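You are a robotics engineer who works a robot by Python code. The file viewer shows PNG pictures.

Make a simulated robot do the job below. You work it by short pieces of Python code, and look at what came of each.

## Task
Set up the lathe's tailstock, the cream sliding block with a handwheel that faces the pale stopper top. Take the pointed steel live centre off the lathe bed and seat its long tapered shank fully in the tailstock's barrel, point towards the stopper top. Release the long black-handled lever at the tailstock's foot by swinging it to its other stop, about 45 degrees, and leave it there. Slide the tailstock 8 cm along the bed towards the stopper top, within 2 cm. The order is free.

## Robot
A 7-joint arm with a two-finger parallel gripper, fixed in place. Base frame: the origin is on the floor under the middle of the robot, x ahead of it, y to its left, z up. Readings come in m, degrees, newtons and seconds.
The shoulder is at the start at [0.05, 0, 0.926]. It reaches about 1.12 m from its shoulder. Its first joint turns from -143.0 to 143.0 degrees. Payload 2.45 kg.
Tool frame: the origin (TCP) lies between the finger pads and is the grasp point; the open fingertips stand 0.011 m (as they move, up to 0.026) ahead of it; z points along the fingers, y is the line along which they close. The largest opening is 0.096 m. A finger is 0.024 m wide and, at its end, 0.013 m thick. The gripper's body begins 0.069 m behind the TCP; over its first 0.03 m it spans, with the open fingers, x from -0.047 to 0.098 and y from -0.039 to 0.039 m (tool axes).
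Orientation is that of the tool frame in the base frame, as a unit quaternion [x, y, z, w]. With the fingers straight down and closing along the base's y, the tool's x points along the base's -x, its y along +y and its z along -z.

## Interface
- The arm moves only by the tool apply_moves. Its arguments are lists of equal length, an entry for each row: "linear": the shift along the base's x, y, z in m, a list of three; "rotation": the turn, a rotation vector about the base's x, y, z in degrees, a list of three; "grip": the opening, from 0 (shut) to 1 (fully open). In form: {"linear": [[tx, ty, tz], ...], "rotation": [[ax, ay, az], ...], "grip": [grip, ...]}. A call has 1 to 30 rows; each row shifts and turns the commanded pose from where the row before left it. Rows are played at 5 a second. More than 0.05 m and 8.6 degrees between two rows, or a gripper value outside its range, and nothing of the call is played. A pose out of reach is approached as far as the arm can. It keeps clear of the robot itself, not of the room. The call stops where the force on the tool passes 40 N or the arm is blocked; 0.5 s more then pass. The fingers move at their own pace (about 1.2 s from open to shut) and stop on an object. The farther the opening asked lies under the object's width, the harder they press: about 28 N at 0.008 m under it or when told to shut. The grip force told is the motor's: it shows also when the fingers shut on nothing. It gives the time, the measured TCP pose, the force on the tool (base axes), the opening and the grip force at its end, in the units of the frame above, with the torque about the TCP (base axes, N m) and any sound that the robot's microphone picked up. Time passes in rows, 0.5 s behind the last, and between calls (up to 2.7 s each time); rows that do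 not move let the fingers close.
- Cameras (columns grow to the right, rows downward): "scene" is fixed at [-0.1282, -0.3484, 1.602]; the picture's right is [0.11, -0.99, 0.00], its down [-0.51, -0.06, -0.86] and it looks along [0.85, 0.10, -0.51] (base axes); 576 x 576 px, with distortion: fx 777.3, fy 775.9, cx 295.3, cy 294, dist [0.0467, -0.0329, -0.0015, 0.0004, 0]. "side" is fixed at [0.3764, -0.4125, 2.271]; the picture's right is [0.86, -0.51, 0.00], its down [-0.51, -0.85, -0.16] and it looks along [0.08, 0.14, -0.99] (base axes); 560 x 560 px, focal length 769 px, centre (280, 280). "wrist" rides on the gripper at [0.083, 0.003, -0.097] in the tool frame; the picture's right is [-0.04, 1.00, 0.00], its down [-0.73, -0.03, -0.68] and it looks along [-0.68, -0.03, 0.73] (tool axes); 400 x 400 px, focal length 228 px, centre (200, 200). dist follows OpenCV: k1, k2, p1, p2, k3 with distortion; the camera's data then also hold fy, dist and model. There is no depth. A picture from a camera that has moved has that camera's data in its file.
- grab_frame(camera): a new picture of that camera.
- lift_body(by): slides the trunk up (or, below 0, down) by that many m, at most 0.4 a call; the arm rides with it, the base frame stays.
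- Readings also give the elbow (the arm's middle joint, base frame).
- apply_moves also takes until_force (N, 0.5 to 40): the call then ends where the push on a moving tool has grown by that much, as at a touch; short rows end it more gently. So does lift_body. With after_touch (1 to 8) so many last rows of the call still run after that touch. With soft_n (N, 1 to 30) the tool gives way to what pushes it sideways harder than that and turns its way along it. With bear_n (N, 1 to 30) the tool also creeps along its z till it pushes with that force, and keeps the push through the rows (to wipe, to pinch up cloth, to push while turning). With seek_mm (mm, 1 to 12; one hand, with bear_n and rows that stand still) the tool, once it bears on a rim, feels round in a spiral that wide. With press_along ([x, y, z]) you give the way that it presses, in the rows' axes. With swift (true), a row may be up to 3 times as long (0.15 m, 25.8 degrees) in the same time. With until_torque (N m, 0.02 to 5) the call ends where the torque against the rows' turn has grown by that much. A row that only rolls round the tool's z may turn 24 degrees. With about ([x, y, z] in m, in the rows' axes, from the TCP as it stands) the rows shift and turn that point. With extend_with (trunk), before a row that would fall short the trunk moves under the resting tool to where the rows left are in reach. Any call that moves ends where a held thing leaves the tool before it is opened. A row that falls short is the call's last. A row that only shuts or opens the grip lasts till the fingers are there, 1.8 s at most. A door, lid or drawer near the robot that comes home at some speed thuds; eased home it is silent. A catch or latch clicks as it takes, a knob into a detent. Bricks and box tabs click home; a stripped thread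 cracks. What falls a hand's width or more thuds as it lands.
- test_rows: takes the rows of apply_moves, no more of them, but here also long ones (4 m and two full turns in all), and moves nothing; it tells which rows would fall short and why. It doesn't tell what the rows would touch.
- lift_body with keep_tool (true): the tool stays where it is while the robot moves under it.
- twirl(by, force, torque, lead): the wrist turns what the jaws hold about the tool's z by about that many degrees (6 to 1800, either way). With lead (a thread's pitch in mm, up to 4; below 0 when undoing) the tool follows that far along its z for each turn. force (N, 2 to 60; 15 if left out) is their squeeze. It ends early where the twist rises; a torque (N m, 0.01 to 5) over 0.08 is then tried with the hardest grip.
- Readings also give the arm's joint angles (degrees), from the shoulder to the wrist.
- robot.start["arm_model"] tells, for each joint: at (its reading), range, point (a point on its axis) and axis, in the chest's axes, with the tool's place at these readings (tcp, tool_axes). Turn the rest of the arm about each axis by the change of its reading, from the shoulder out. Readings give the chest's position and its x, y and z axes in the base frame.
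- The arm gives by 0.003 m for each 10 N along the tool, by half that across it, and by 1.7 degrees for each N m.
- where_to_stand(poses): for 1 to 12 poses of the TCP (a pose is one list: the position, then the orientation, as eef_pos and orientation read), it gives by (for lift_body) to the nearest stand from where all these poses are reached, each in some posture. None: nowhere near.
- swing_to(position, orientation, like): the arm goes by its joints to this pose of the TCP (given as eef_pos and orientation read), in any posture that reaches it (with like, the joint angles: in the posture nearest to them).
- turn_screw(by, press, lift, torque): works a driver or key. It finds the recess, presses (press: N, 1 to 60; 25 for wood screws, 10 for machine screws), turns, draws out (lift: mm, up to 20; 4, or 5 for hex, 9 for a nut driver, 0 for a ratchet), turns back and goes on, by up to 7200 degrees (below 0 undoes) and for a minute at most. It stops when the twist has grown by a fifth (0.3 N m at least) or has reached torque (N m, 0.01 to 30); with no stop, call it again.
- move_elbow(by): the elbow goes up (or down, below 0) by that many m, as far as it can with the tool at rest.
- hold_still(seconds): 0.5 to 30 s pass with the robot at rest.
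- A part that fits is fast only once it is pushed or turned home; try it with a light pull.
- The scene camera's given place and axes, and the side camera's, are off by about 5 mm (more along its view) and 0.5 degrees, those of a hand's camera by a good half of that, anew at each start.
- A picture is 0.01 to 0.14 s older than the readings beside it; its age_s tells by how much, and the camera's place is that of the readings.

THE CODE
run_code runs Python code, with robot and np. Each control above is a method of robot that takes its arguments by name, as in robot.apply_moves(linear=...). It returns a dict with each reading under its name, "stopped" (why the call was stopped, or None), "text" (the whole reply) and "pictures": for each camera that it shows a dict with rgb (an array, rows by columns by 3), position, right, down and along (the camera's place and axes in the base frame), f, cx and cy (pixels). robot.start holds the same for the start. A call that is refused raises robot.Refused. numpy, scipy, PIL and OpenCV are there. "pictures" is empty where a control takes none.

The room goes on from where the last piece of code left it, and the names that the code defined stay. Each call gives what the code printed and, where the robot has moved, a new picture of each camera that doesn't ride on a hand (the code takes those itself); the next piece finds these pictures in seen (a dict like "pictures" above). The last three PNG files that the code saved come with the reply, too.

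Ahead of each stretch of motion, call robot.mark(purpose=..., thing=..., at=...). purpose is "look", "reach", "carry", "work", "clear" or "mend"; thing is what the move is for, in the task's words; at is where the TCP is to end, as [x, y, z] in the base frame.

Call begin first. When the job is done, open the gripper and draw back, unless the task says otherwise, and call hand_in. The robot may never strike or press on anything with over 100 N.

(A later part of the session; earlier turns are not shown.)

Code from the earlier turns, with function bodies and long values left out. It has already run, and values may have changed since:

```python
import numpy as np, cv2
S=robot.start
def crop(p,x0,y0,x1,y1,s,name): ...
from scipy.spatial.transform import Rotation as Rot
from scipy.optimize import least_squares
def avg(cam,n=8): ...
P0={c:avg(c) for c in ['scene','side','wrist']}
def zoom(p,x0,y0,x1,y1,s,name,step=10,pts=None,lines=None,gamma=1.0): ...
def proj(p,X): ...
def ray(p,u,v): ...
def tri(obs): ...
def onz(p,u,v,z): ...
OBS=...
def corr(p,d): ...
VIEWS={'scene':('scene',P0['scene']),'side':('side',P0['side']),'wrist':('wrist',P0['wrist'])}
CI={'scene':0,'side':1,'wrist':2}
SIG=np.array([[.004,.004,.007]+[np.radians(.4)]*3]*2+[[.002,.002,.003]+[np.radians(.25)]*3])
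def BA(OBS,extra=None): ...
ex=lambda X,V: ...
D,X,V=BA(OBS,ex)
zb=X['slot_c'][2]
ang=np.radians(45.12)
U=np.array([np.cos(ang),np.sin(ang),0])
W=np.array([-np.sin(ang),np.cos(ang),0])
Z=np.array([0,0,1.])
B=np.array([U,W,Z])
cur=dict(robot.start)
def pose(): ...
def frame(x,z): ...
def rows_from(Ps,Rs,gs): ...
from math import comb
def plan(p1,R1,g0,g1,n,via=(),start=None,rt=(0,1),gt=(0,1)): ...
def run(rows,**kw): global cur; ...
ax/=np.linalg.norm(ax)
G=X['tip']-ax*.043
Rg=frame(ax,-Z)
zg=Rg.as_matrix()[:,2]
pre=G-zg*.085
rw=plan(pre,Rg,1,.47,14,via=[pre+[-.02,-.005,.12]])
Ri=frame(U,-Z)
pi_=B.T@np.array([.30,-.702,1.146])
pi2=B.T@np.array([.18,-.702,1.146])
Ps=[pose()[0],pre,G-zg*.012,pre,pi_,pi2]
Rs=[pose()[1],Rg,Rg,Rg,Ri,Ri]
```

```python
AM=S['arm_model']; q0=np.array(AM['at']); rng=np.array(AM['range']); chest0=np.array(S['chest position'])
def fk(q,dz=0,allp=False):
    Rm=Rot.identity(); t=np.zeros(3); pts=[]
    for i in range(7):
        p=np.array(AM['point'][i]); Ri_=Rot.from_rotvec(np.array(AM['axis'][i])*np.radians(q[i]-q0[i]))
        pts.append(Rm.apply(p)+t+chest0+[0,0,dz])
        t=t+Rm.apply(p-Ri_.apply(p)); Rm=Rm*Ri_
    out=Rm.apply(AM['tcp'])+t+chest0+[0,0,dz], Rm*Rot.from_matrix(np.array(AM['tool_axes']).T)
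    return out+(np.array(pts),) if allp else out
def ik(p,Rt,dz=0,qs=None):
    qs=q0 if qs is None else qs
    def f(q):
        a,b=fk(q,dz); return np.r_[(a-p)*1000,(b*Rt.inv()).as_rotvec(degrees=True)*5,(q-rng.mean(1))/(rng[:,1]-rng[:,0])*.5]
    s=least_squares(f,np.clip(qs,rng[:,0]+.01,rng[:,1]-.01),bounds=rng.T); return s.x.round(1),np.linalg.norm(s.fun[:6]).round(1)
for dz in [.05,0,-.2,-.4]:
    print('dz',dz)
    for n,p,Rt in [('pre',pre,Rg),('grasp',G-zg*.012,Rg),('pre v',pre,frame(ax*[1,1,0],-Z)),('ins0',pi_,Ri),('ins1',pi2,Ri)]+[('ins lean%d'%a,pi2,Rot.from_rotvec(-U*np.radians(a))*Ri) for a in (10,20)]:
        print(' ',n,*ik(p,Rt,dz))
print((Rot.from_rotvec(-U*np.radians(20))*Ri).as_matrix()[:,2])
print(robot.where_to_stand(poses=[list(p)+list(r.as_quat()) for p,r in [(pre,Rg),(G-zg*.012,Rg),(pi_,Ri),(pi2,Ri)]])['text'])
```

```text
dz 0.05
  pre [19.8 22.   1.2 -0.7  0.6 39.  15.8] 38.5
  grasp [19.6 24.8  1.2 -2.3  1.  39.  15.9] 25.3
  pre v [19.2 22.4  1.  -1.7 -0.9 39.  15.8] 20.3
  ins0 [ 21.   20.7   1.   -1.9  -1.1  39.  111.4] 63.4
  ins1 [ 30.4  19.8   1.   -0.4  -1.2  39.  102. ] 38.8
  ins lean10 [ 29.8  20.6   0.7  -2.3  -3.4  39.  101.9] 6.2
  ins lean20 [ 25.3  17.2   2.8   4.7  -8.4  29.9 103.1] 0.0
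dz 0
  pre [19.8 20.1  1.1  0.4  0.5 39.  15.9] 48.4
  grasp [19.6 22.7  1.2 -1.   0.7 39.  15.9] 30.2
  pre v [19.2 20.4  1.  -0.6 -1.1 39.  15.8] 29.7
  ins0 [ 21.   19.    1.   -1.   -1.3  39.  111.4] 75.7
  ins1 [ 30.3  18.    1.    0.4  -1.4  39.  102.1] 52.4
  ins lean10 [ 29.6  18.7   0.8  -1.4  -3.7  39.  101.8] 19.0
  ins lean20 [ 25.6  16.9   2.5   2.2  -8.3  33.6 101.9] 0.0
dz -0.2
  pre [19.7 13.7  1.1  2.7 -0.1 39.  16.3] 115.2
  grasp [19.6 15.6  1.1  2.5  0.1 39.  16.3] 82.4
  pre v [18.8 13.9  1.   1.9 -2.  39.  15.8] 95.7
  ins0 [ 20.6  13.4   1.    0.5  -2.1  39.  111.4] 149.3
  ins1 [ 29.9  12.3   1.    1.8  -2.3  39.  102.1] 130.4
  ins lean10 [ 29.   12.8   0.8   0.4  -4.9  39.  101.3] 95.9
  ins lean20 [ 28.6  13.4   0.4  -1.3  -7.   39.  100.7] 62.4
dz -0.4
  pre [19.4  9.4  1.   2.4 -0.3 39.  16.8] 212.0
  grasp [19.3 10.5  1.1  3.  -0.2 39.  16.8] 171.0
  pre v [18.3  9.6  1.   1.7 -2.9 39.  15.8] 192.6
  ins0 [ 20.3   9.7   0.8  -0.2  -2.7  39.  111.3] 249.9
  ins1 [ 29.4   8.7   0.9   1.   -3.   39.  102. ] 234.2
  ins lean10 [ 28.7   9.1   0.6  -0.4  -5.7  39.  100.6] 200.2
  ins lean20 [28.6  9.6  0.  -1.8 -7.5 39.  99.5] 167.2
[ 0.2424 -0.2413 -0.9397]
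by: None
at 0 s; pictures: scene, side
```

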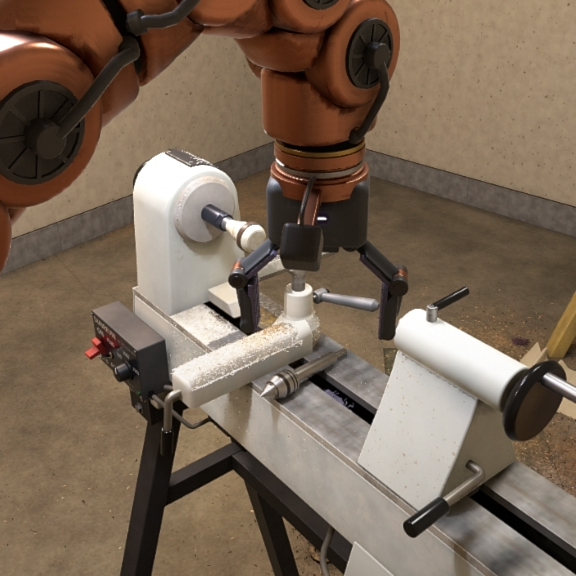

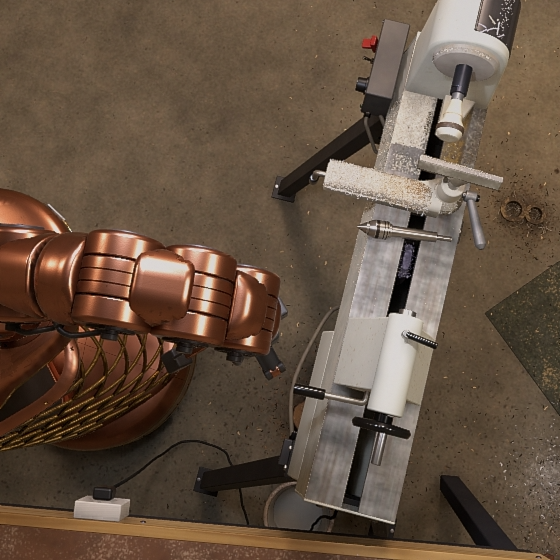

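```python
def Rgrasp(axv,beta,roll=0):
    # hand leans towards the point by beta from the normal of the centre's axis; rolled about that axis
    R_=frame(axv,-Z)*Rot.from_rotvec([0,-np.radians(beta),0])
    return Rot.from_rotvec(-np.array(axv)*np.radians(roll))*R_
print(Rgrasp(ax,15).as_matrix())
for dz in [0,.05]:
  for beta in [12,16,20]:
    Rg=Rgrasp(ax,beta); zg=Rg.as_matrix()[:,2]
    print('dz',dz,'beta',beta,'pre',*ik(G-zg*.085,Rg,dz),'grasp',*ik(G-zg*.012,Rg,dz))
    for roll in [25,35,45]:
        Ri=Rgrasp(U,beta,roll); zi=Ri.as_matrix()[:,2]
        print('   roll',roll,*ik(B.T@[.295,-.7035,1.134]-zi*.012,Ri,dz),*ik(B.T@[.18,-.7035,1.134]-zi*.012,Ri,dz))
zoom(P0['scene'],220,200,420,350,5,'a.png',step=10,gamma=.6)
```

```text
[[-0.7842  0.6069  0.1293]
 [ 0.5988  0.7948 -0.0987]
 [-0.1627  0.     -0.9867]]
dz 0 beta 12 pre [17.5 19.8  1.2  0.3 -3.5 37.8 16.1] 0.0 grasp [17.6 21.5  1.4  1.4 -3.1 34.6 16.3] 0.0
   roll 25 [ 16.3  20.8  -2.6  -3.8 -23.5  38.  112.5] 16.9 [ 19.4  16.7   1.8   3.9 -22.8  31.6 109.2] 0.0
   roll 35 [  9.1  18.6   0.5   1.8 -30.   31.1 120.5] 0.0 [ 18.6  14.8   0.9   9.1 -27.6  24.5 120.3] 0.0
   roll 45 [  6.3  16.8   0.4   7.6 -38.7  24.2 135.7] 0.0 [ 20.6  14.1  -2.8  12.9 -33.5  18.6 135.9] 0.0
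dz 0 beta 16 pre [16.4 17.8  1.5  4.4 -5.1 33.  17.2] 0.0 grasp [16.9 20.2  1.5  4.3 -4.6 30.8 17.2] 0.0
   roll 25 [ 15.4  20.9  -3.1  -3.5 -27.3  38.1 113. ] 23.5 [ 18.1  17.4   1.3   3.  -26.7  32.8 109.9] 0.0
   roll 35 [ 10.9  20.3  -1.7  -1.2 -32.8  34.2 118.8] 0.0 [ 16.7  15.3   0.9   8.5 -31.7  25.7 122.6] 0.0
   roll 45 [  4.6  17.6   0.6   6.3 -41.8  26.1 135.7] 0.0 [ 18.6  14.6  -2.6  12.5 -37.8  20.1 139.2] 0.0
dz 0 beta 20 pre [15.6 16.5  1.4  7.2 -6.6 29.3 18.8] 0.0 grasp [16.2 19.2  1.5  6.4 -6.1 27.6 18.5] 0.0
   roll 25 [ 14.5  21.1  -3.6  -3.3 -31.   38.2 113.5] 30.3 [ 17.5  18.3   0.5   1.7 -30.3  34.3 109.9] 0.0
   roll 35 [ 13.   21.4  -4.   -3.  -36.   36.1 118.1] 6.3 [ 14.9  16.    0.9   7.8 -35.6  27.  124.2] 0.0
   roll 45 [  3.5  18.7   0.5   4.6 -44.5  28.2 134.6] 0.0 [ 16.5  15.1  -2.3  11.9 -41.6  21.7 141.5] 0.0
dz 0.05 beta 12 pre [17.3 20.3  1.4  2.5 -3.4 34.4 16.5] 0.0 grasp [17.6 22.7  1.4  2.1 -3.  32.5 16.5] 0.0
   roll 25 [ 16.   22.2  -2.4  -3.8 -23.5  37.1 114. ] 7.1 [ 19.2  17.2   2.    6.  -23.   28.5 112.8] 0.0
   roll 35 [  8.   19.    1.2   4.2 -30.8  27.9 125.6] 0.0 [ 19.   15.8   0.5  10.5 -28.6  21.9 125. ] 0.0
   roll 45 [  6.3  17.9   0.2   9.  -40.6  22.  142.1] 0.0 [ 21.9  15.5  -4.4  14.1 -36.1  16.3 143.6] 0.0
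dz 0.05 beta 16 pre [16.4 18.7  1.5  5.8 -4.9 30.3 17.8] 0.0 grasp [16.9 21.5  1.5  4.8 -4.4 28.8 17.5] 0.0
   roll 25 [ 15.1  22.4  -2.9  -3.6 -27.3  37.2 114.8] 14.0 [ 17.6  17.8   1.8   5.2 -26.8  29.7 114.2] 0.0
   roll 35 [  7.5  20.1   0.5   2.4 -33.8  30.1 125.2] 0.0 [ 17.   16.4   0.5   9.9 -32.7  23.2 127.7] 0.0
   roll 45 [  4.5  18.6   0.6   7.8 -43.4  23.9 142.2] 0.0 [ 19.6  16.   -4.   13.7 -40.3  18.  146.9] 0.0
dz 0.05 beta 20 pre [15.7 17.7  1.4  8.3 -6.5 26.8 19.5] 0.0 grasp [16.2 20.7  1.5  6.8 -6.  25.7 18.9] 0.0
   roll 25 [ 14.2  22.5  -3.3  -3.3 -30.9  37.4 115.5] 21.1 [ 16.3  18.5   1.4   4.3 -30.5  31.  115.1] 0.0
   roll 35 [  9.1  21.8  -1.5  -0.5 -36.5  33.2 123.1] 0.0 [ 15.1  17.    0.6   9.3 -36.4  24.6 129.7] 0.0
   roll 45 [  3.1  19.5   0.7   6.3 -45.8  26.  141.3] 0.0 [ 17.2  16.5  -3.3  13.1 -43.9  19.7 149.1] 0.0
at 0 s; pictures: a.png
```

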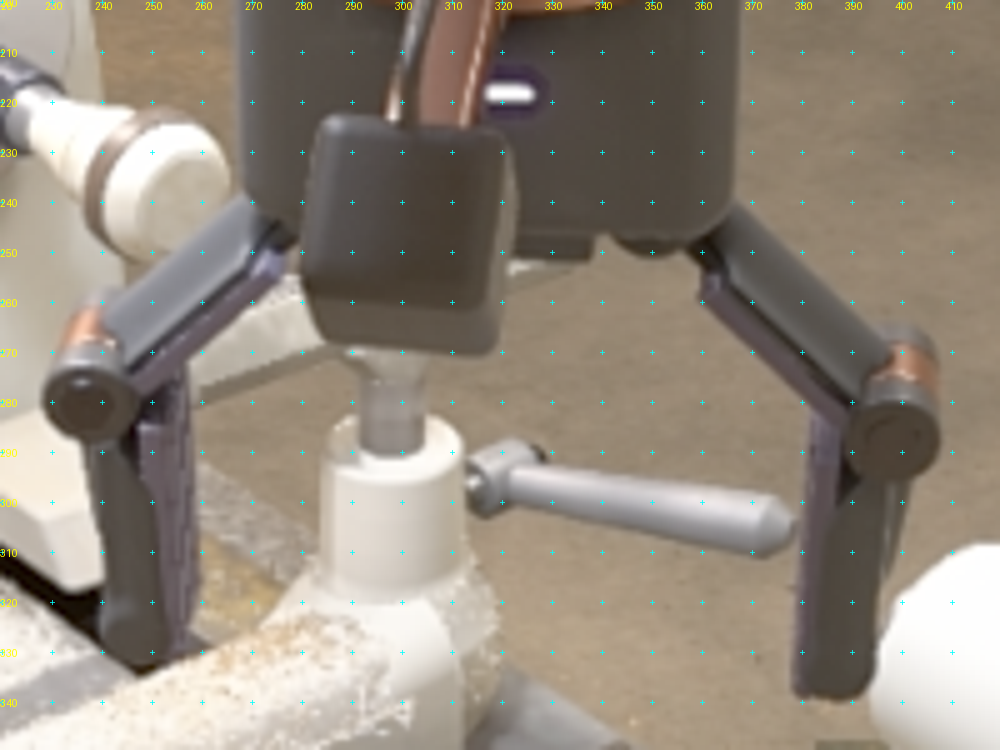

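```python
BETA=14
Rg=Rgrasp(ax,BETA); zg=Rg.as_matrix()[:,2]; pre=G-zg*.078
rw=plan(pre,Rg,1,.47,13,via=[pre-zg*.09+[-.03,-.01,0]],rt=(0,.85),gt=(.1,.8))
t=robot.test_rows(**rw)['text']; print(t)
if 'short' not in t.split('\n')[0] or 'no' in t[:25].lower():
    robot.mark(purpose='reach',thing='live centre',at=(G-zg*.012).tolist())
    run(rw)
    P1={c:avg(c) for c in ['scene','side','wrist']}
    zoom(P1['wrist'],0,0,400,400,2,'a.png',step=50)
    zoom(P1['wrist'],140,90,260,270,6,'b.png',pts=proj(corr(P1['wrist'],D[2]),[X['tip'],G,X['tang']]))
```

```text
every row is in reach
time: 3.0
eef_pos: [0.6665, -0.2329, 1.0692]
orientation: [0.319, 0.945, -0.023, 0.066]
ft_force: [-0.5, 0.0, -0.9]
wrist_torque: [0.02, -0.02, 0.04]
width: 0.0456
grip_force: 0.0
joint angles: [22.9, 15.4, -2.2, 10.5, 0.5, 28.0, 17.7]
elbow: [0.4214, -0.131, 1.3607]
joints allow a turn about the tool's z of: [150.0, -190.0]
trunk travel left (down, up): [-0.586, 0.054]
chest position: [0.0003, 0.0007, 1.0114]
chest axes: [[1.0, 0.0, 0.0], [0.0, 1.0, 0.0], [0.0, 0.0, 1.0]]
bed frame pos [ 0.3053 -0.6366  1.0692] F [-0.3528  0.3543 -0.9   ] T [-0.0001 -0.0283  0.04  ]
at 3 s; pictures: scene, side, a.png, b.png
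```

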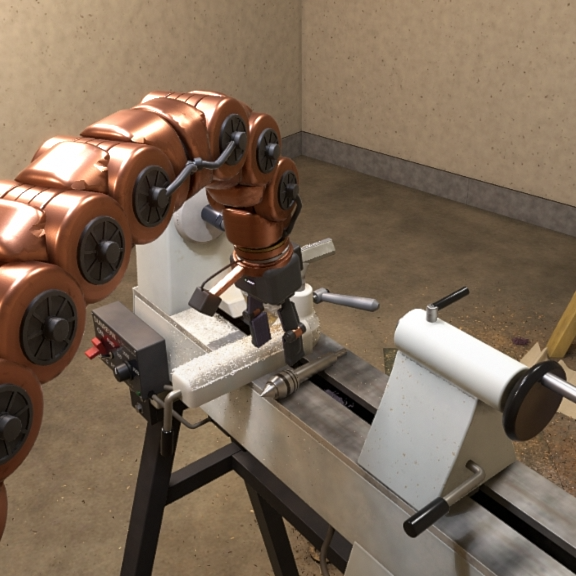

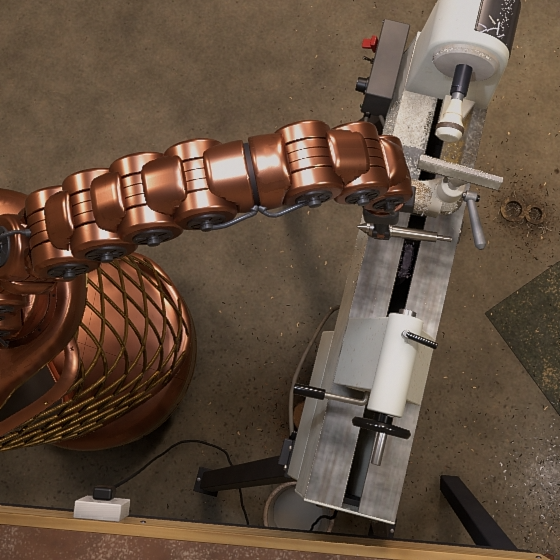

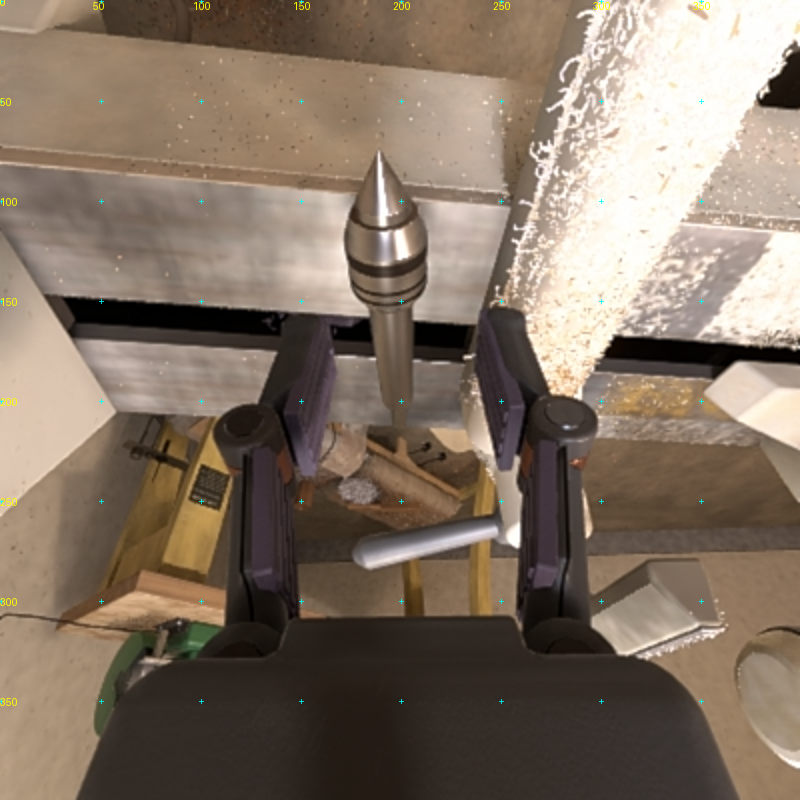

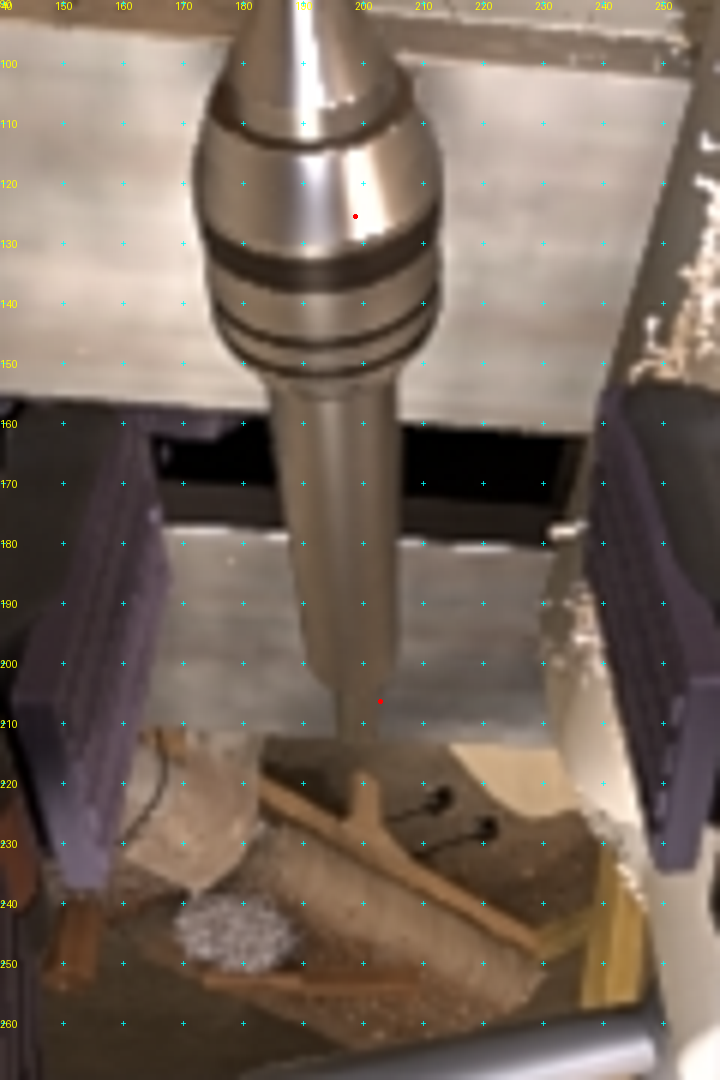

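```python
w1=corr(P1['wrist'],D[2])
for k in ['tip','tang','rest_lever_end','stopper','rest_near_top','rest_far_top']: print(k,proj(w1,X[k]))
zoom(P1['wrist'],160,60,230,160,9,'a.png')
zoom(P1['wrist'],160,190,400,390,4,'b.png')
zoom(P1['scene'],235,225,385,405,6,'c.png')
```

```text
tip [[195.8874  70.9837]]
tang [[202.9592 206.4997]]
rest_lever_end [[180.9834 275.3179]]
stopper [[390.6166 345.161 ]]
rest_near_top [[364.8453 309.2543]]
rest_far_top [[275.2714 340.8008]]
at 3 s; pictures: a.png, b.png, c.png
```

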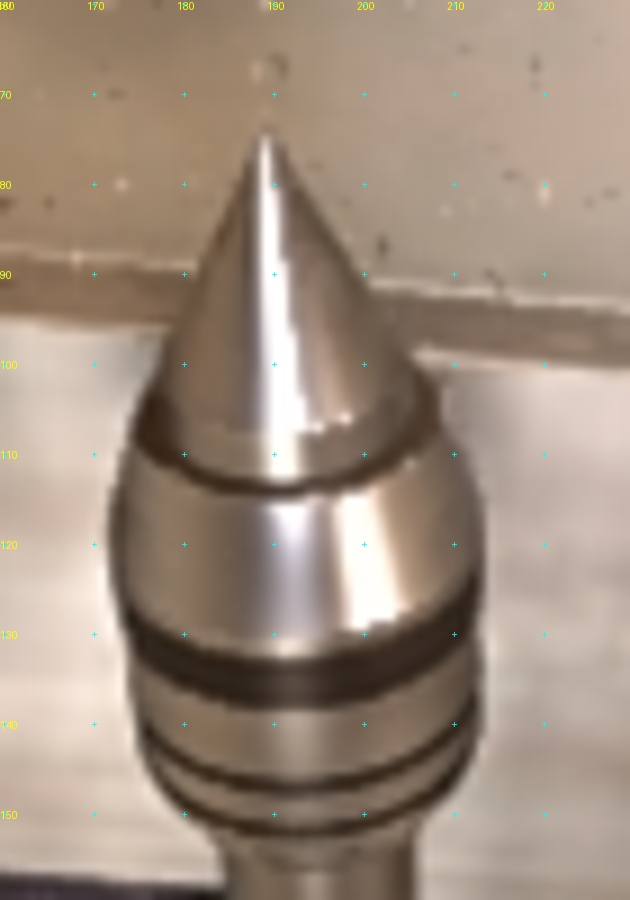

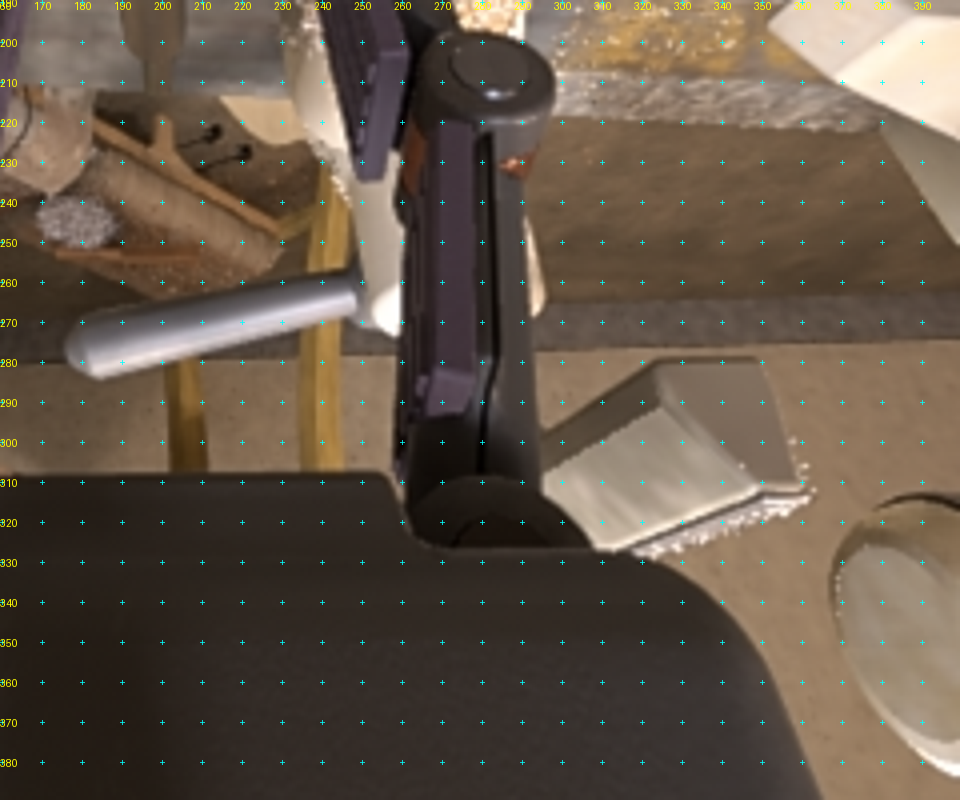

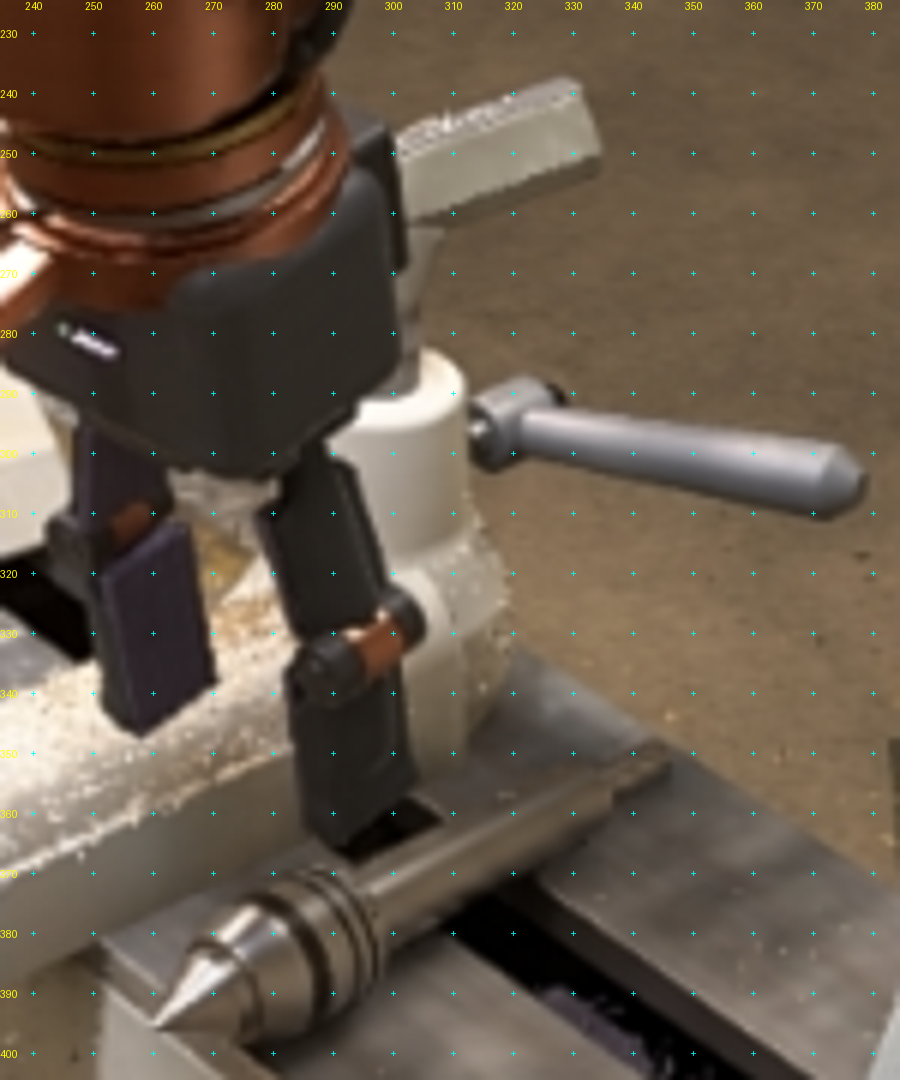

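```python
VIEWS['w1']=('wrist',P1['wrist']); pose1=pose()
OBS['tip']['w1']=(189,73.5); OBS['rest_lever_end']['w1']=(176.5,276); OBS['stopper']['w1']=(386,349); OBS['rest_near_top']['w1']=(356,312.5); OBS['tang']['w1']=(198.8,209)
OBS['ts_far_front']={'w1':(57.5,204.5),'side':(435.3,340)}
OBS['rest_far_top']['scene']=(330,238.3)
OBS['padR']={'w1':(240,154.5),'scene':(258,347)}
def totool(x,ps): return ps[1].inv().apply(x-ps[0])
def ex(X,V):
    t=totool(X['padR'],pose1); mir=pose1[0]+pose1[1].apply(t*[1,-1,1])
    zs=np.array([X[k][2] for k in ['ts_near_front','ts_near_back','ts_far_back','ts_far_front']])
    return np.r_[(zs-zs.mean())/.001,(zs.mean()-X['slot_c'][2]-.001)/.002,(t[1]-.0228)/.0007,(t[0]-.011)/.001,(proj(V['w1'],mir)[0]-[163,157.5])/.8]
D,X,V=BA(OBS,ex)
print(totool(X['padR'],pose1))
for k in X: print(k,B@X[k])
ax=X['tip']-X['tang']; print(np.linalg.norm(ax)); ax/=np.linalg.norm(ax); print(ax,np.degrees(np.arcsin(ax[2])))
def circ(c,a,r,n=40):
    e=np.cross(a,Z+[1e-3,0,0]);e/=np.linalg.norm(e);f=np.cross(a,e);t=np.linspace(0,2*np.pi,n)
    return c+r*(np.cos(t)[:,None]*e+np.sin(t)[:,None]*f)
PROF=[(.018,.010),(.022,.012),(.034,.016),(.038,.016),(.054,.016),(.060,.009),(.141,.0075),(.166,.003)]
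def cl(p,tip,a): return [proj(p,circ(tip-a*s,a,r)) for s,r in PROF]
zoom(P1['wrist'],150,60,240,220,6,'a.png',lines=cl(V['w1'],X['tip'],ax))
zoom(P0['side'],345,205,465,255,9,'b.png',lines=cl(V['side'],X['tip'],ax))
zoom(P0['scene'],245,330,365,420,9,'c.png',lines=cl(V['scene'],X['tip'],ax))
```

```text
[[-0.8719  0.0869 -6.1742  0.4525  0.1169  0.4352]
 [-1.3901  0.3618  6.0587 -0.0247 -0.2496 -0.1572]
 [ 0.8061 -0.6016 -2.813   0.0073 -0.2388 -0.0667]]
tip [ 0.6338 -0.2164  0.9999] {'scene': (0.1, -0.1), 'side': (-0.0, -0.2), 'wrist': (-0.3, -0.0), 'w1': (0.0, -0.1)}
tang [ 0.7633 -0.3166  0.9852] {'scene': (0.3, -0.8), 'side': (0.0, 0.4), 'wrist': (0.6, -0.4), 'w1': (0.1, -0.3)}
ts_near_front [ 0.5443 -0.3425  0.9848] {'scene': (-0.1, 0.4), 'side': (0.3, -0.5), 'wrist': (-0.5, -0.0)}
ts_far_back [ 0.5689 -0.5235  0.9839] {'scene': (0.1, -0.1), 'side': (-0.2, -0.1)}
ts_near_back [ 0.4668 -0.4216  0.9845] {'side': (0.5, -0.1), 'wrist': (0.2, -0.6)}
lock_top [ 0.575  -0.4123  1.1798] {'scene': (-0.0, 0.2), 'side': (-0.0, -0.2), 'wrist': (-0.2, 0.2)}
lock_end [ 0.6014 -0.4493  1.1878] {'scene': (0.2, -0.2), 'side': (-0.1, 0.2), 'wrist': (0.5, -0.1)}
lever_end [ 0.4039 -0.3961  1.0329] {'scene': (-0.1, -0.1), 'side': (0.2, 0.4), 'wrist': (0.2, -0.1)}
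lever_h0 [ 0.4405 -0.4294  1.0329] {'scene': (0.1, -0.0), 'side': (-0.1, 0.3), 'wrist': (0.4, 0.2)}
lever_root [ 0.4993 -0.4589  1.0347] {'scene': (-0.4, 0.3), 'wrist': (-0.8, 0.7)}
rest_lever_end [ 0.7734 -0.3579  1.0577] {'scene': (0.1, 0.4), 'side': (-0.2, 0.1), 'wrist': (-0.1, -0.3), 'w1': (0.4, 0.6)}
ts_top_front [ 0.588  -0.3811  1.113 ] {'scene': (0.0, -0.0), 'wrist': (0.0, -0.0)}
stopper [ 0.7988 -0.1906  1.1373] {'scene': (-0.5, 0.1), 'side': (-0.2, -0.6), 'wrist': (-0.4, 0.3), 'w1': (-0.3, 0.0)}
rest_far_top [ 0.8401 -0.2876  1.1229] {'side': (0.3, 0.7), 'wrist': (0.4, 0.1), 'scene': (-0.4, -0.0)}
rest_near_top [ 0.751  -0.1925  1.1241] {'side': (-0.0, 0.2), 'wrist': (-0.7, -0.2), 'w1': (0.2, 0.0)}
block_c [ 0.8877 -0.0975  1.0026] {'scene': (-0.1, 0.1), 'wrist': (-0.3, 0.2), 'side': (-0.1, -0.0)}
slot_c [ 0.8793 -0.0905  0.9831] {'scene': (-0.1, 0.1), 'wrist': (0.5, 0.1), 'side': (0.3, 0.3)}
post [ 0.7893 -0.2493  1.0688] {'scene': (0.6, 0.1), 'wrist': (-0.1, -0.0), 'side': (-0.4, -0.8)}
ts_far_front [ 0.6484 -0.4472  0.9832] {'w1': (-0.1, 0.5), 'side': (-0.3, -0.2)}
padR [ 0.6742 -0.2097  1.0477] {'w1': (-0.1, -0.1), 'scene': (0.2, -0.6)}
[0.0108 0.0232 0.0201]
tip [ 0.2939 -0.6018  0.9999]
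tang [ 0.3143 -0.7642  0.9852]
ts_near_front [ 0.1414 -0.6274  0.9848]
ts_far_back [ 0.0305 -0.7725  0.9839]
ts_near_back [ 0.0307 -0.6283  0.9845]
lock_top [ 0.1136 -0.6984  1.1798]
lock_end [ 0.106  -0.7432  1.1878]
lever_end [ 0.0043 -0.5657  1.0329]
lever_h0 [ 0.0066 -0.6151  1.0329]
lever_root [ 0.0272 -0.6776  1.0347]
rest_lever_end [ 0.2921 -0.8006  1.0577]
ts_top_front [ 0.1449 -0.6856  1.113 ]
stopper [ 0.4286 -0.7005  1.1373]
rest_far_top [ 0.389  -0.7982  1.1229]
rest_near_top [ 0.3935 -0.668   1.1241]
block_c [ 0.5573 -0.6978  1.0026]
slot_c [ 0.5563 -0.687   0.9831]
post [ 0.3803 -0.7352  1.0688]
ts_far_front [ 0.1406 -0.775   0.9832]
padR [ 0.3272 -0.6257  1.0477]
0.16436143352064514
[-0.7878  0.6094  0.0894] 5.13056211122536
at 3 s; pictures: a.png, b.png, c.png
```

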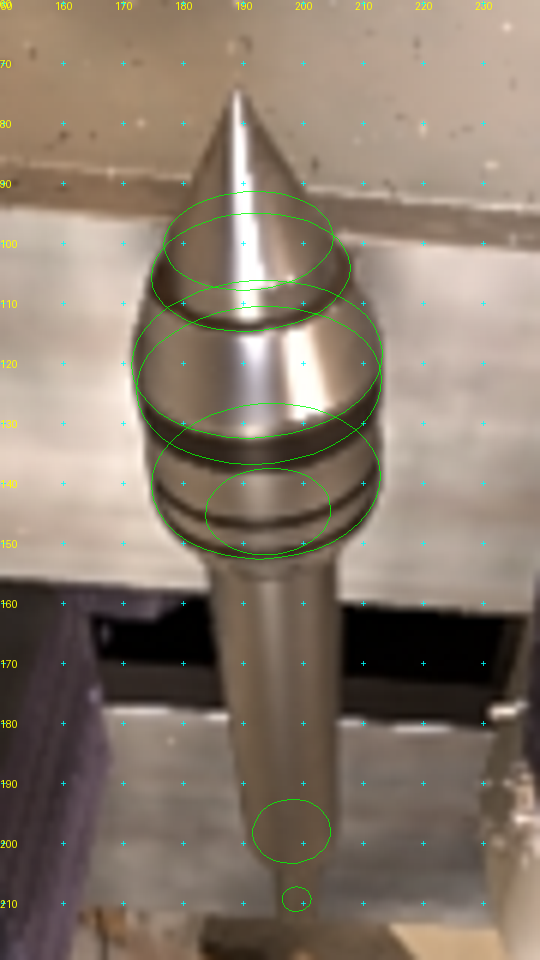

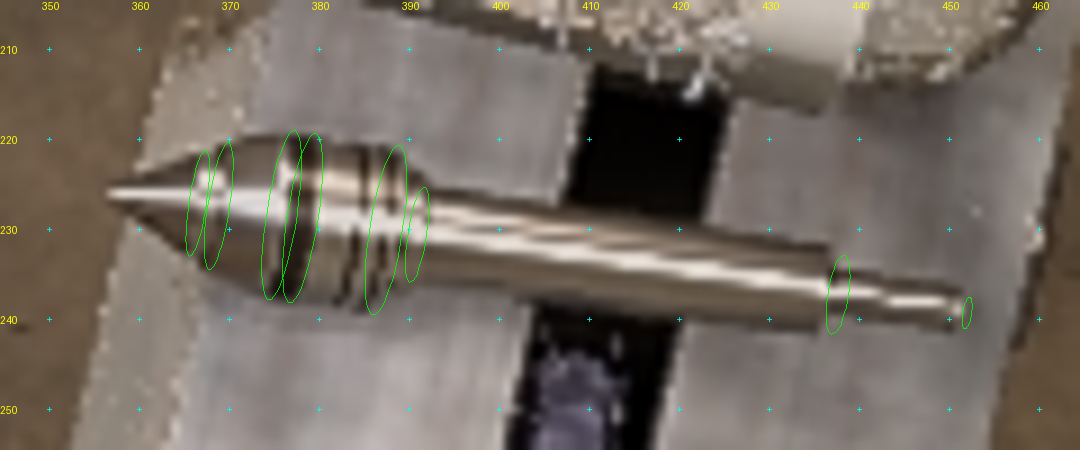

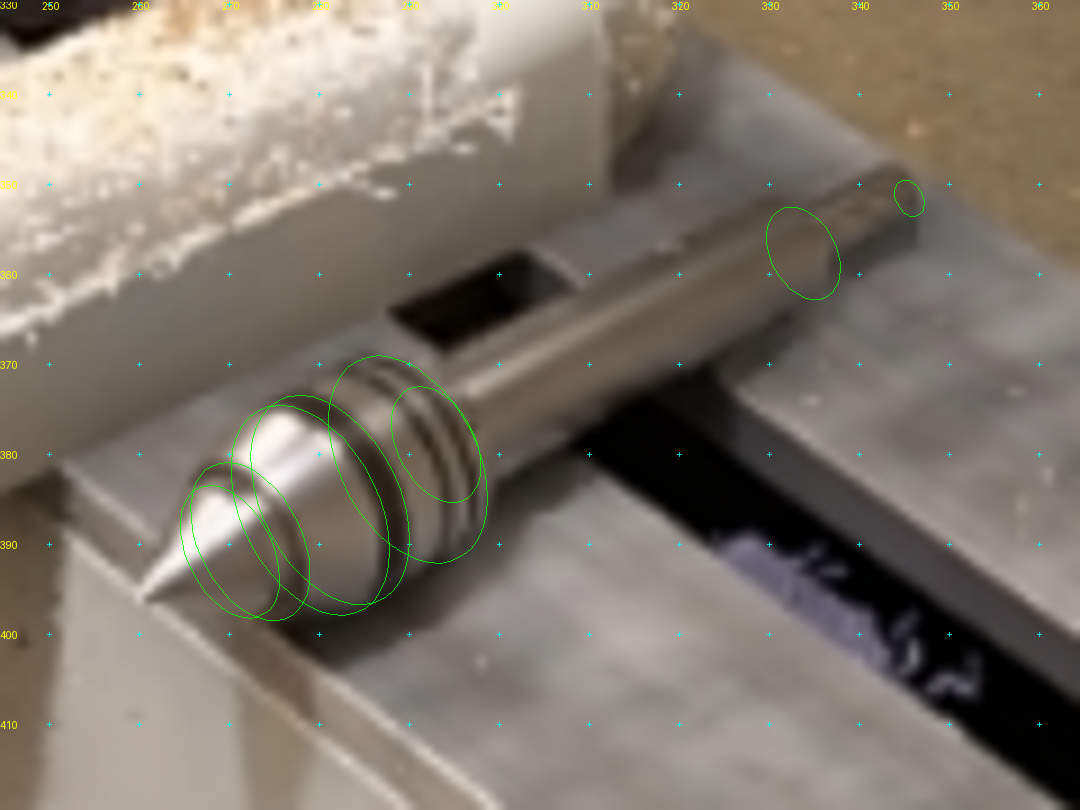

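```python
PROF=[(.018,.010),(.022,.012),(.034,.016),(.038,.016),(.054,.016),(.060,.009),(.1385,.0075),(.164,.003)]
G=X['tip']-ax*.0445; Rg=Rgrasp(ax,BETA); zg=Rg.as_matrix()[:,2]; pg=G-zg*.015
robot.mark(purpose='reach',thing='live centre',at=pg.tolist())
r=run(plan(pg,Rg,.47,.47,8,via=[G-zg*.06,G-zg*.04]))
print(pg)
if not r['stopped'] and np.linalg.norm(r['ft_force'])<4:
    run(dict(linear=[[0,0,0]],rotation=[[0,0,0]],grip=[0]))
P2={c:avg(c) for c in ['scene','side','wrist']}; pose2=pose()
zoom(P2['wrist'],120,70,280,290,5,'a.png',lines=cl(corr(P2['wrist'],D[2]),X['tip'],ax))
zoom(P2['scene'],245,330,365,420,9,'c.png',lines=cl(V['scene'],X['tip'],ax))
```

```text
time: 4.8
eef_pos: [0.666, -0.244, 1.0109]
orientation: [0.322, 0.943, -0.024, 0.074]
ft_force: [0.0, -0.1, 0.2]
wrist_torque: [-0.01, -0.01, -0.01]
width: 0.0456
grip_force: 0.0
joint angles: [23.2, 15.7, -1.9, 13.1, 0.1, 24.0, 17.7]
elbow: [0.4301, -0.1419, 1.3392]
joints allow a turn about the tool's z of: [150.0, -190.0]
trunk travel left (down, up): [-0.586, 0.054]
chest position: [0.0004, 0.0007, 1.0114]
chest axes: [[1.0, 0.0, -0.0001], [0.0, 1.0, 0.0], [0.0001, 0.0, 1.0]]
bed frame pos [ 0.2971 -0.6441  1.0109] F [-0.0709 -0.0706  0.2   ] T [-0.0141  0.     -0.01  ]
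[ 0.667  -0.2421  1.0108]
time: 5.8
eef_pos: [0.666, -0.2439, 1.0112]
orientation: [0.324, 0.943, -0.027, 0.076]
ft_force: [0.6, -1.0, 0.0]
mean force: [0.19, -0.33, 0.46]
wrist_torque: [0.01, -0.04, -0.01]
width: 0.0303
grip_force: 28.0
joint angles: [23.2, 15.6, -2.2, 13.2, -0.1, 23.8, 18.0]
elbow: [0.4308, -0.1409, 1.3424]
joints allow a turn about the tool's z of: [150.0, -190.0]
trunk travel left (down, up): [-0.586, 0.054]
chest position: [0.0004, 0.0007, 1.0114]
chest axes: [[1.0, 0.0, 0.0], [0.0, 1.0, 0.0], [0.0, 0.0, 1.0]]
bed frame pos [ 0.2971 -0.644   1.0112] F [-0.2852 -1.1308  0.    ] T [-0.0213 -0.0353 -0.01  ]
at 6 s; pictures: scene, side, a.png, c.png
```

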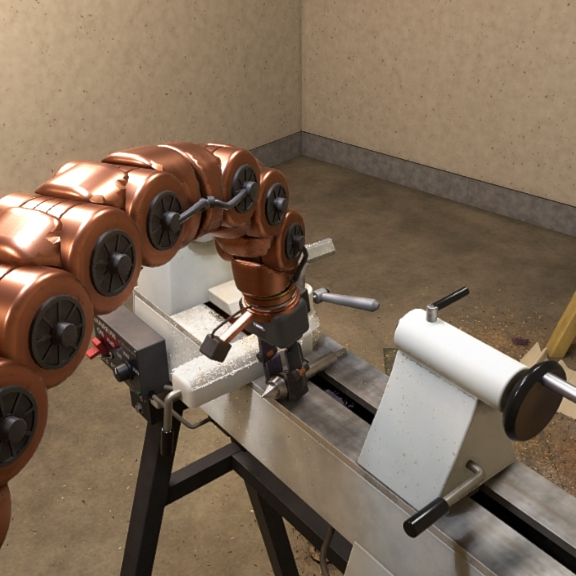

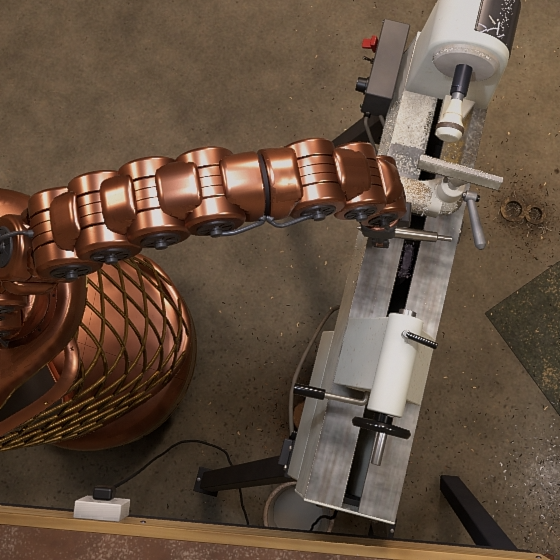

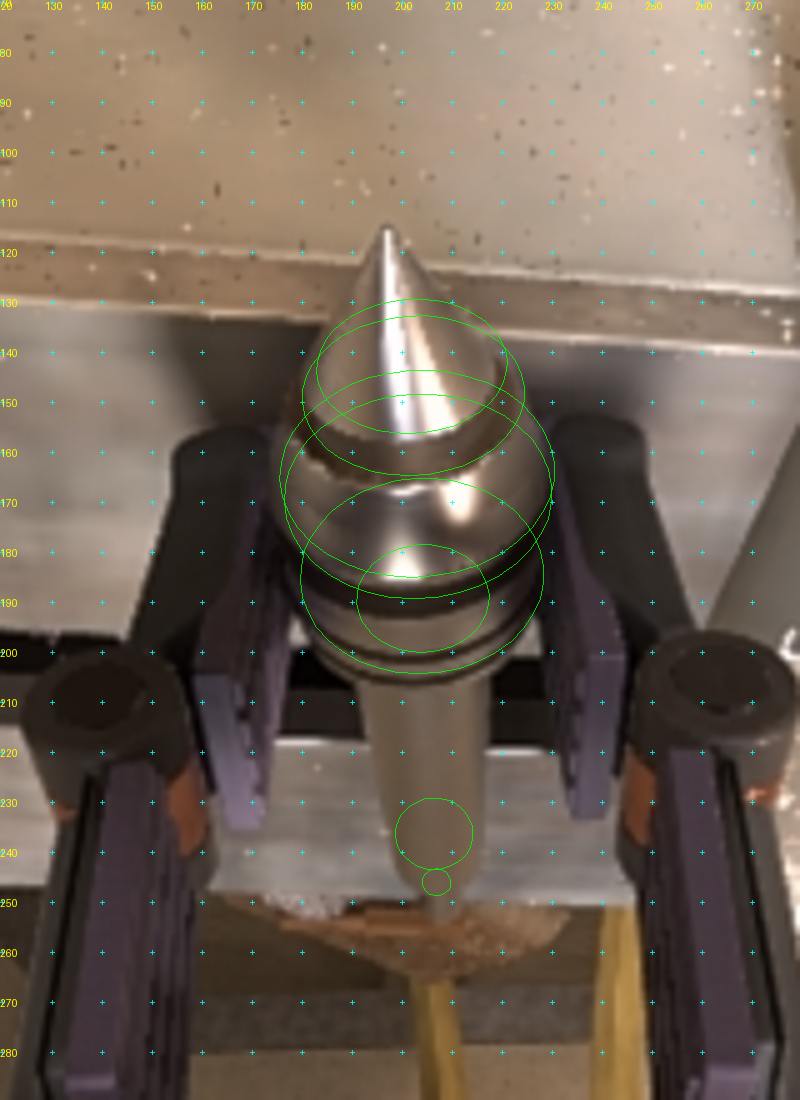

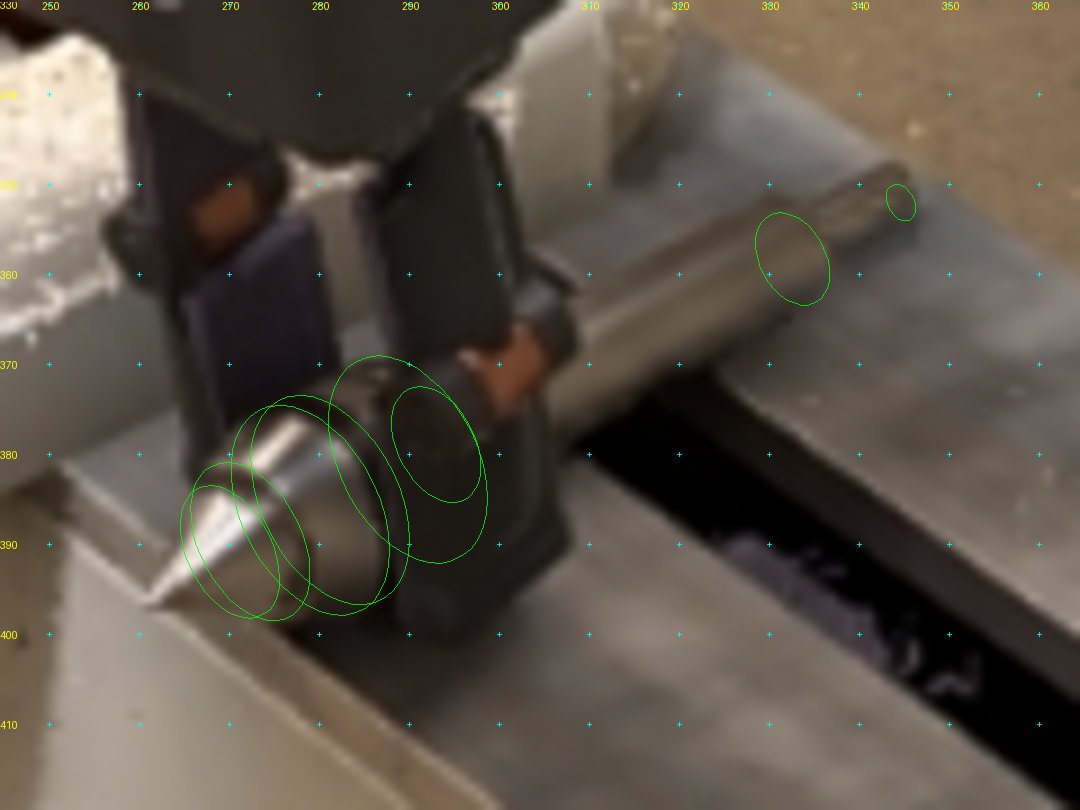

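```python
w2=corr(P2['wrist'],D[2])
tipw,res=tri([(w2,np.array([197,114.])),(V['scene'],np.array([260.5,396.5]))]); print(tipw,res)
tip_t=totool(tipw,pose2); ax_t=pose2[1].inv().apply(ax); print(tip_t,ax_t)
tip_t[1]=0; ax_t[1]=0; ax_t/=np.linalg.norm(ax_t)
beta=np.degrees(np.arctan2(-ax_t[2],ax_t[0])); print(beta)
for a,b in [((436.7,97.7),(348,474)),((425.6,216),(366,474)),((463,212),(404.5,474))]:
    A_=onz(V['side'],*a,.981);B_=onz(V['side'],*b,.981);print(np.degrees(np.arctan2(*(A_-B_)[1::-1])))
Q=onz(V['side'],407.5,310,1.137); print('quill',B@Q)
g_t=tip_t-ax_t*.0445
G0=pose2[0]+pose2[1].apply(g_t); G1=Q+U*(.1195+.015)
n=18; t=np.linspace(0,1,n+1); s=(1-np.cos(np.pi*t))/2
C=[G0,G0+[0,0,.09],G0*[1,1,0]+[0,0,G1[2]],G1]
Gs=sum(comb(3,k)*(s**k*(1-s)**(3-k))[:,None]*C[k] for k in range(4))
a0=pose2[1].apply(ax_t); y0=np.arctan2(a0[1],a0[0]); e0=np.arcsin(a0[2])
v=np.clip(np.minimum(np.arange(n+1)-2,n+1-np.arange(n+1))/2.5,0,1); sr=np.cumsum(v)/v.sum()
off=Rgrasp(a0,beta).inv()*pose2[1]
Rs=[];As=[]
for a in sr:
    y=y0+(ang-y0)*a;e=e0*(1-a);A_=np.array([np.cos(y)*np.cos(e),np.sin(y)*np.cos(e),np.sin(e)]);As.append(A_)
    Rs.append(Rgrasp(A_,beta,40*a)*Rot.from_rotvec(off.as_rotvec()*(1-a)))
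Ps=np.array([g-R_.apply(g_t) for g,R_ in zip(Gs,Rs)])
rw=rows_from(Ps,Rs,[0]*n)
print(np.linalg.norm(rw['rotation'],axis=1).max())
for g,A_ in zip(Gs,As): print(B@g,B@(g-A_*.12))
print(robot.test_rows(**rw)['text'])
```

```text
[ 0.6329 -0.2176  1.0004] [array([ 0.1, -0.6]), array([ 0.2, -0.1])]
[0.0434 0.0004 0.0038] [ 0.9687 -0.0038 -0.2483]
14.378633834027527
45.02699075410176
45.08578330082805
45.08198816242693
quill [ 0.1536 -0.7     1.137 ]
7.493159695410439
[ 0.2973 -0.6461  0.9965] [ 0.3118 -0.7647  0.9857]
[ 0.2973 -0.6461  0.9985] [ 0.3118 -0.7647  0.9878]
[ 0.2973 -0.6461  1.0045] [ 0.3118 -0.7647  0.9938]
[ 0.2973 -0.6461  1.014 ] [ 0.3062 -0.7653  1.0036]
[ 0.2973 -0.6462  1.0264] [ 0.295  -0.7657  1.0166]
[ 0.2973 -0.6464  1.0408] [ 0.2809 -0.7649  1.0317]
[ 0.2972 -0.6469  1.0564] [ 0.267  -0.7628  1.048 ]
[ 0.297  -0.648   1.0721] [ 0.2535 -0.7596  1.0645]
[ 0.2967 -0.6499  1.087 ] [ 0.2403 -0.7556  1.0802]
[ 0.2962 -0.6528  1.1005] [ 0.2278 -0.7512  1.0944]
[ 0.2955 -0.657   1.1119] [ 0.216  -0.7467  1.1065]
[ 0.2946 -0.6624  1.121 ] [ 0.2051 -0.7422  1.1164]
[ 0.2935 -0.6688  1.1277] [ 0.1952 -0.7376  1.1238]
[ 0.2922 -0.676   1.1322] [ 0.1866 -0.7328  1.1291]
[ 0.291  -0.6832  1.1349] [ 0.1794 -0.7273  1.1326]
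[ 0.2899 -0.6899  1.1363] [ 0.1739 -0.7206  1.1347]
[ 0.2889 -0.6953  1.1369] [ 0.1701 -0.7121  1.136 ]
[ 0.2883 -0.6988  1.137 ] [ 0.1685 -0.7044  1.1367]
[ 0.2881 -0.7     1.137 ] [ 0.1681 -0.7     1.137 ]
every row is in reach
at 6 s; pictures: scene, side
```

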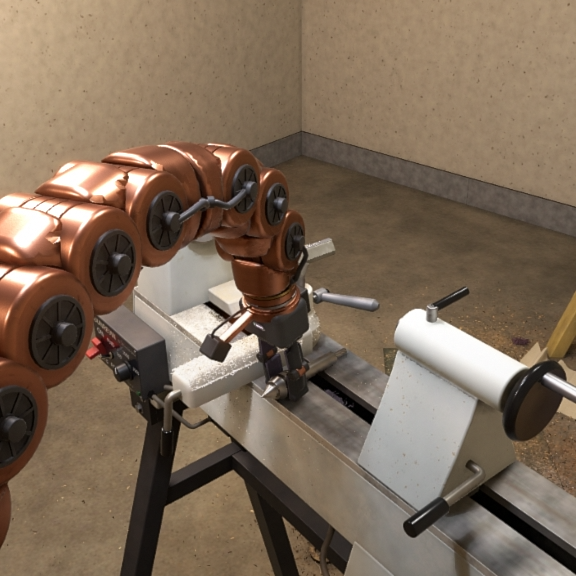

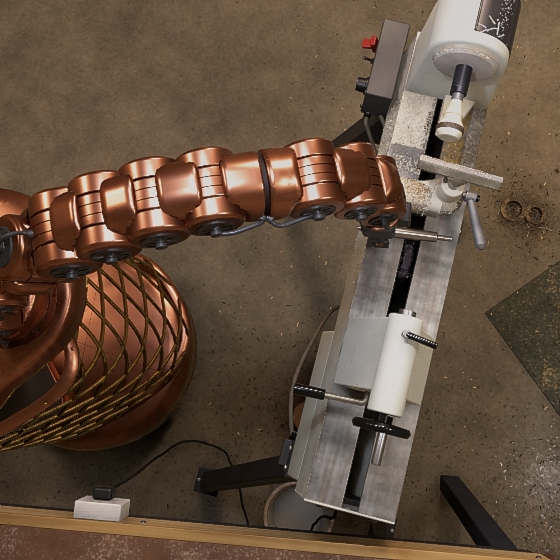

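```python
camc=np.array([[x,y,z] for x in(.065,.11) for y in(-.018,.022) for z in(-.075,-.12)])
def dbox(p,lo,hi): return np.linalg.norm(np.maximum(0,np.maximum(np.array(lo)-p,p-np.array(hi))),axis=-1).min()
dm=[]
for p,R_ in zip(Ps,Rs):
    c=(p+R_.apply(camc))@B.T
    dm.append([dbox(c,[.365,-.8,1.09],[.4,-.665,1.127]),dbox(c,[.425,-.724,1.113],[.55,-.676,1.161]),dbox(c,[.34,-.78,.98],[.4,-.5,1.025])])
print(np.min(dm,0))
if np.min(dm)>.02:
    robot.mark(purpose='carry',thing='live centre',at=Ps[-1].tolist())
    run(rw); print('target',Ps[-1],Rs[-1].as_quat())
    P3={c:avg(c) for c in ['scene','side','wrist']}; pose3=pose()
    tw=pose3[0]+pose3[1].apply(tip_t); aw=pose3[1].apply(ax_t)
    w3=corr(P3['wrist'],D[2])
    ql=lambda p:[proj(p,circ(Q,U,r)) for r in(.009,.013)]+[proj(p,circ(Q-U*.008,U,.026))]
    zoom(P3['wrist'],150,100,260,300,5,'a.png',lines=cl(w3,tw,aw)+ql(w3))
    zoom(P3['scene'],280,240,440,360,6,'b.png',lines=cl(V['scene'],tw,aw)+ql(V['scene']))
    zoom(P3['side'],370,190,470,340,6,'c.png',lines=cl(V['side'],tw,aw)+ql(V['side']))
```

```text
[0.0503 0.0312 0.0554]
time: 9.9
eef_pos: [0.6935, -0.2786, 1.1476]
orientation: [0.876, 0.319, 0.024, 0.362]
ft_force: [-0.1, -0.6, -3.4]
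wrist_torque: [0.04, -0.03, -0.03]
width: 0.0303
grip_force: 27.6
joint angles: [41.5, 12.0, -21.1, 11.2, -3.3, 22.1, 134.4]
elbow: [0.4065, -0.0483, 1.3634]
joints allow a turn about the tool's z of: [30.0, -310.0]
trunk travel left (down, up): [-0.586, 0.054]
chest position: [0.0005, 0.0007, 1.0114]
chest axes: [[1.0, 0.0001, -0.0002], [-0.0001, 1.0, 0.0], [0.0002, 0.0, 1.0]]
bed frame pos [ 0.2919 -0.688   1.1476] F [-0.4957 -0.3525 -3.4   ] T [ 0.007  -0.0495 -0.03  ]
target [ 0.6951 -0.2808  1.1481] [0.8774 0.3182 0.0216 0.3585]
at 10 s; pictures: scene, side, a.png, b.png, c.png
```

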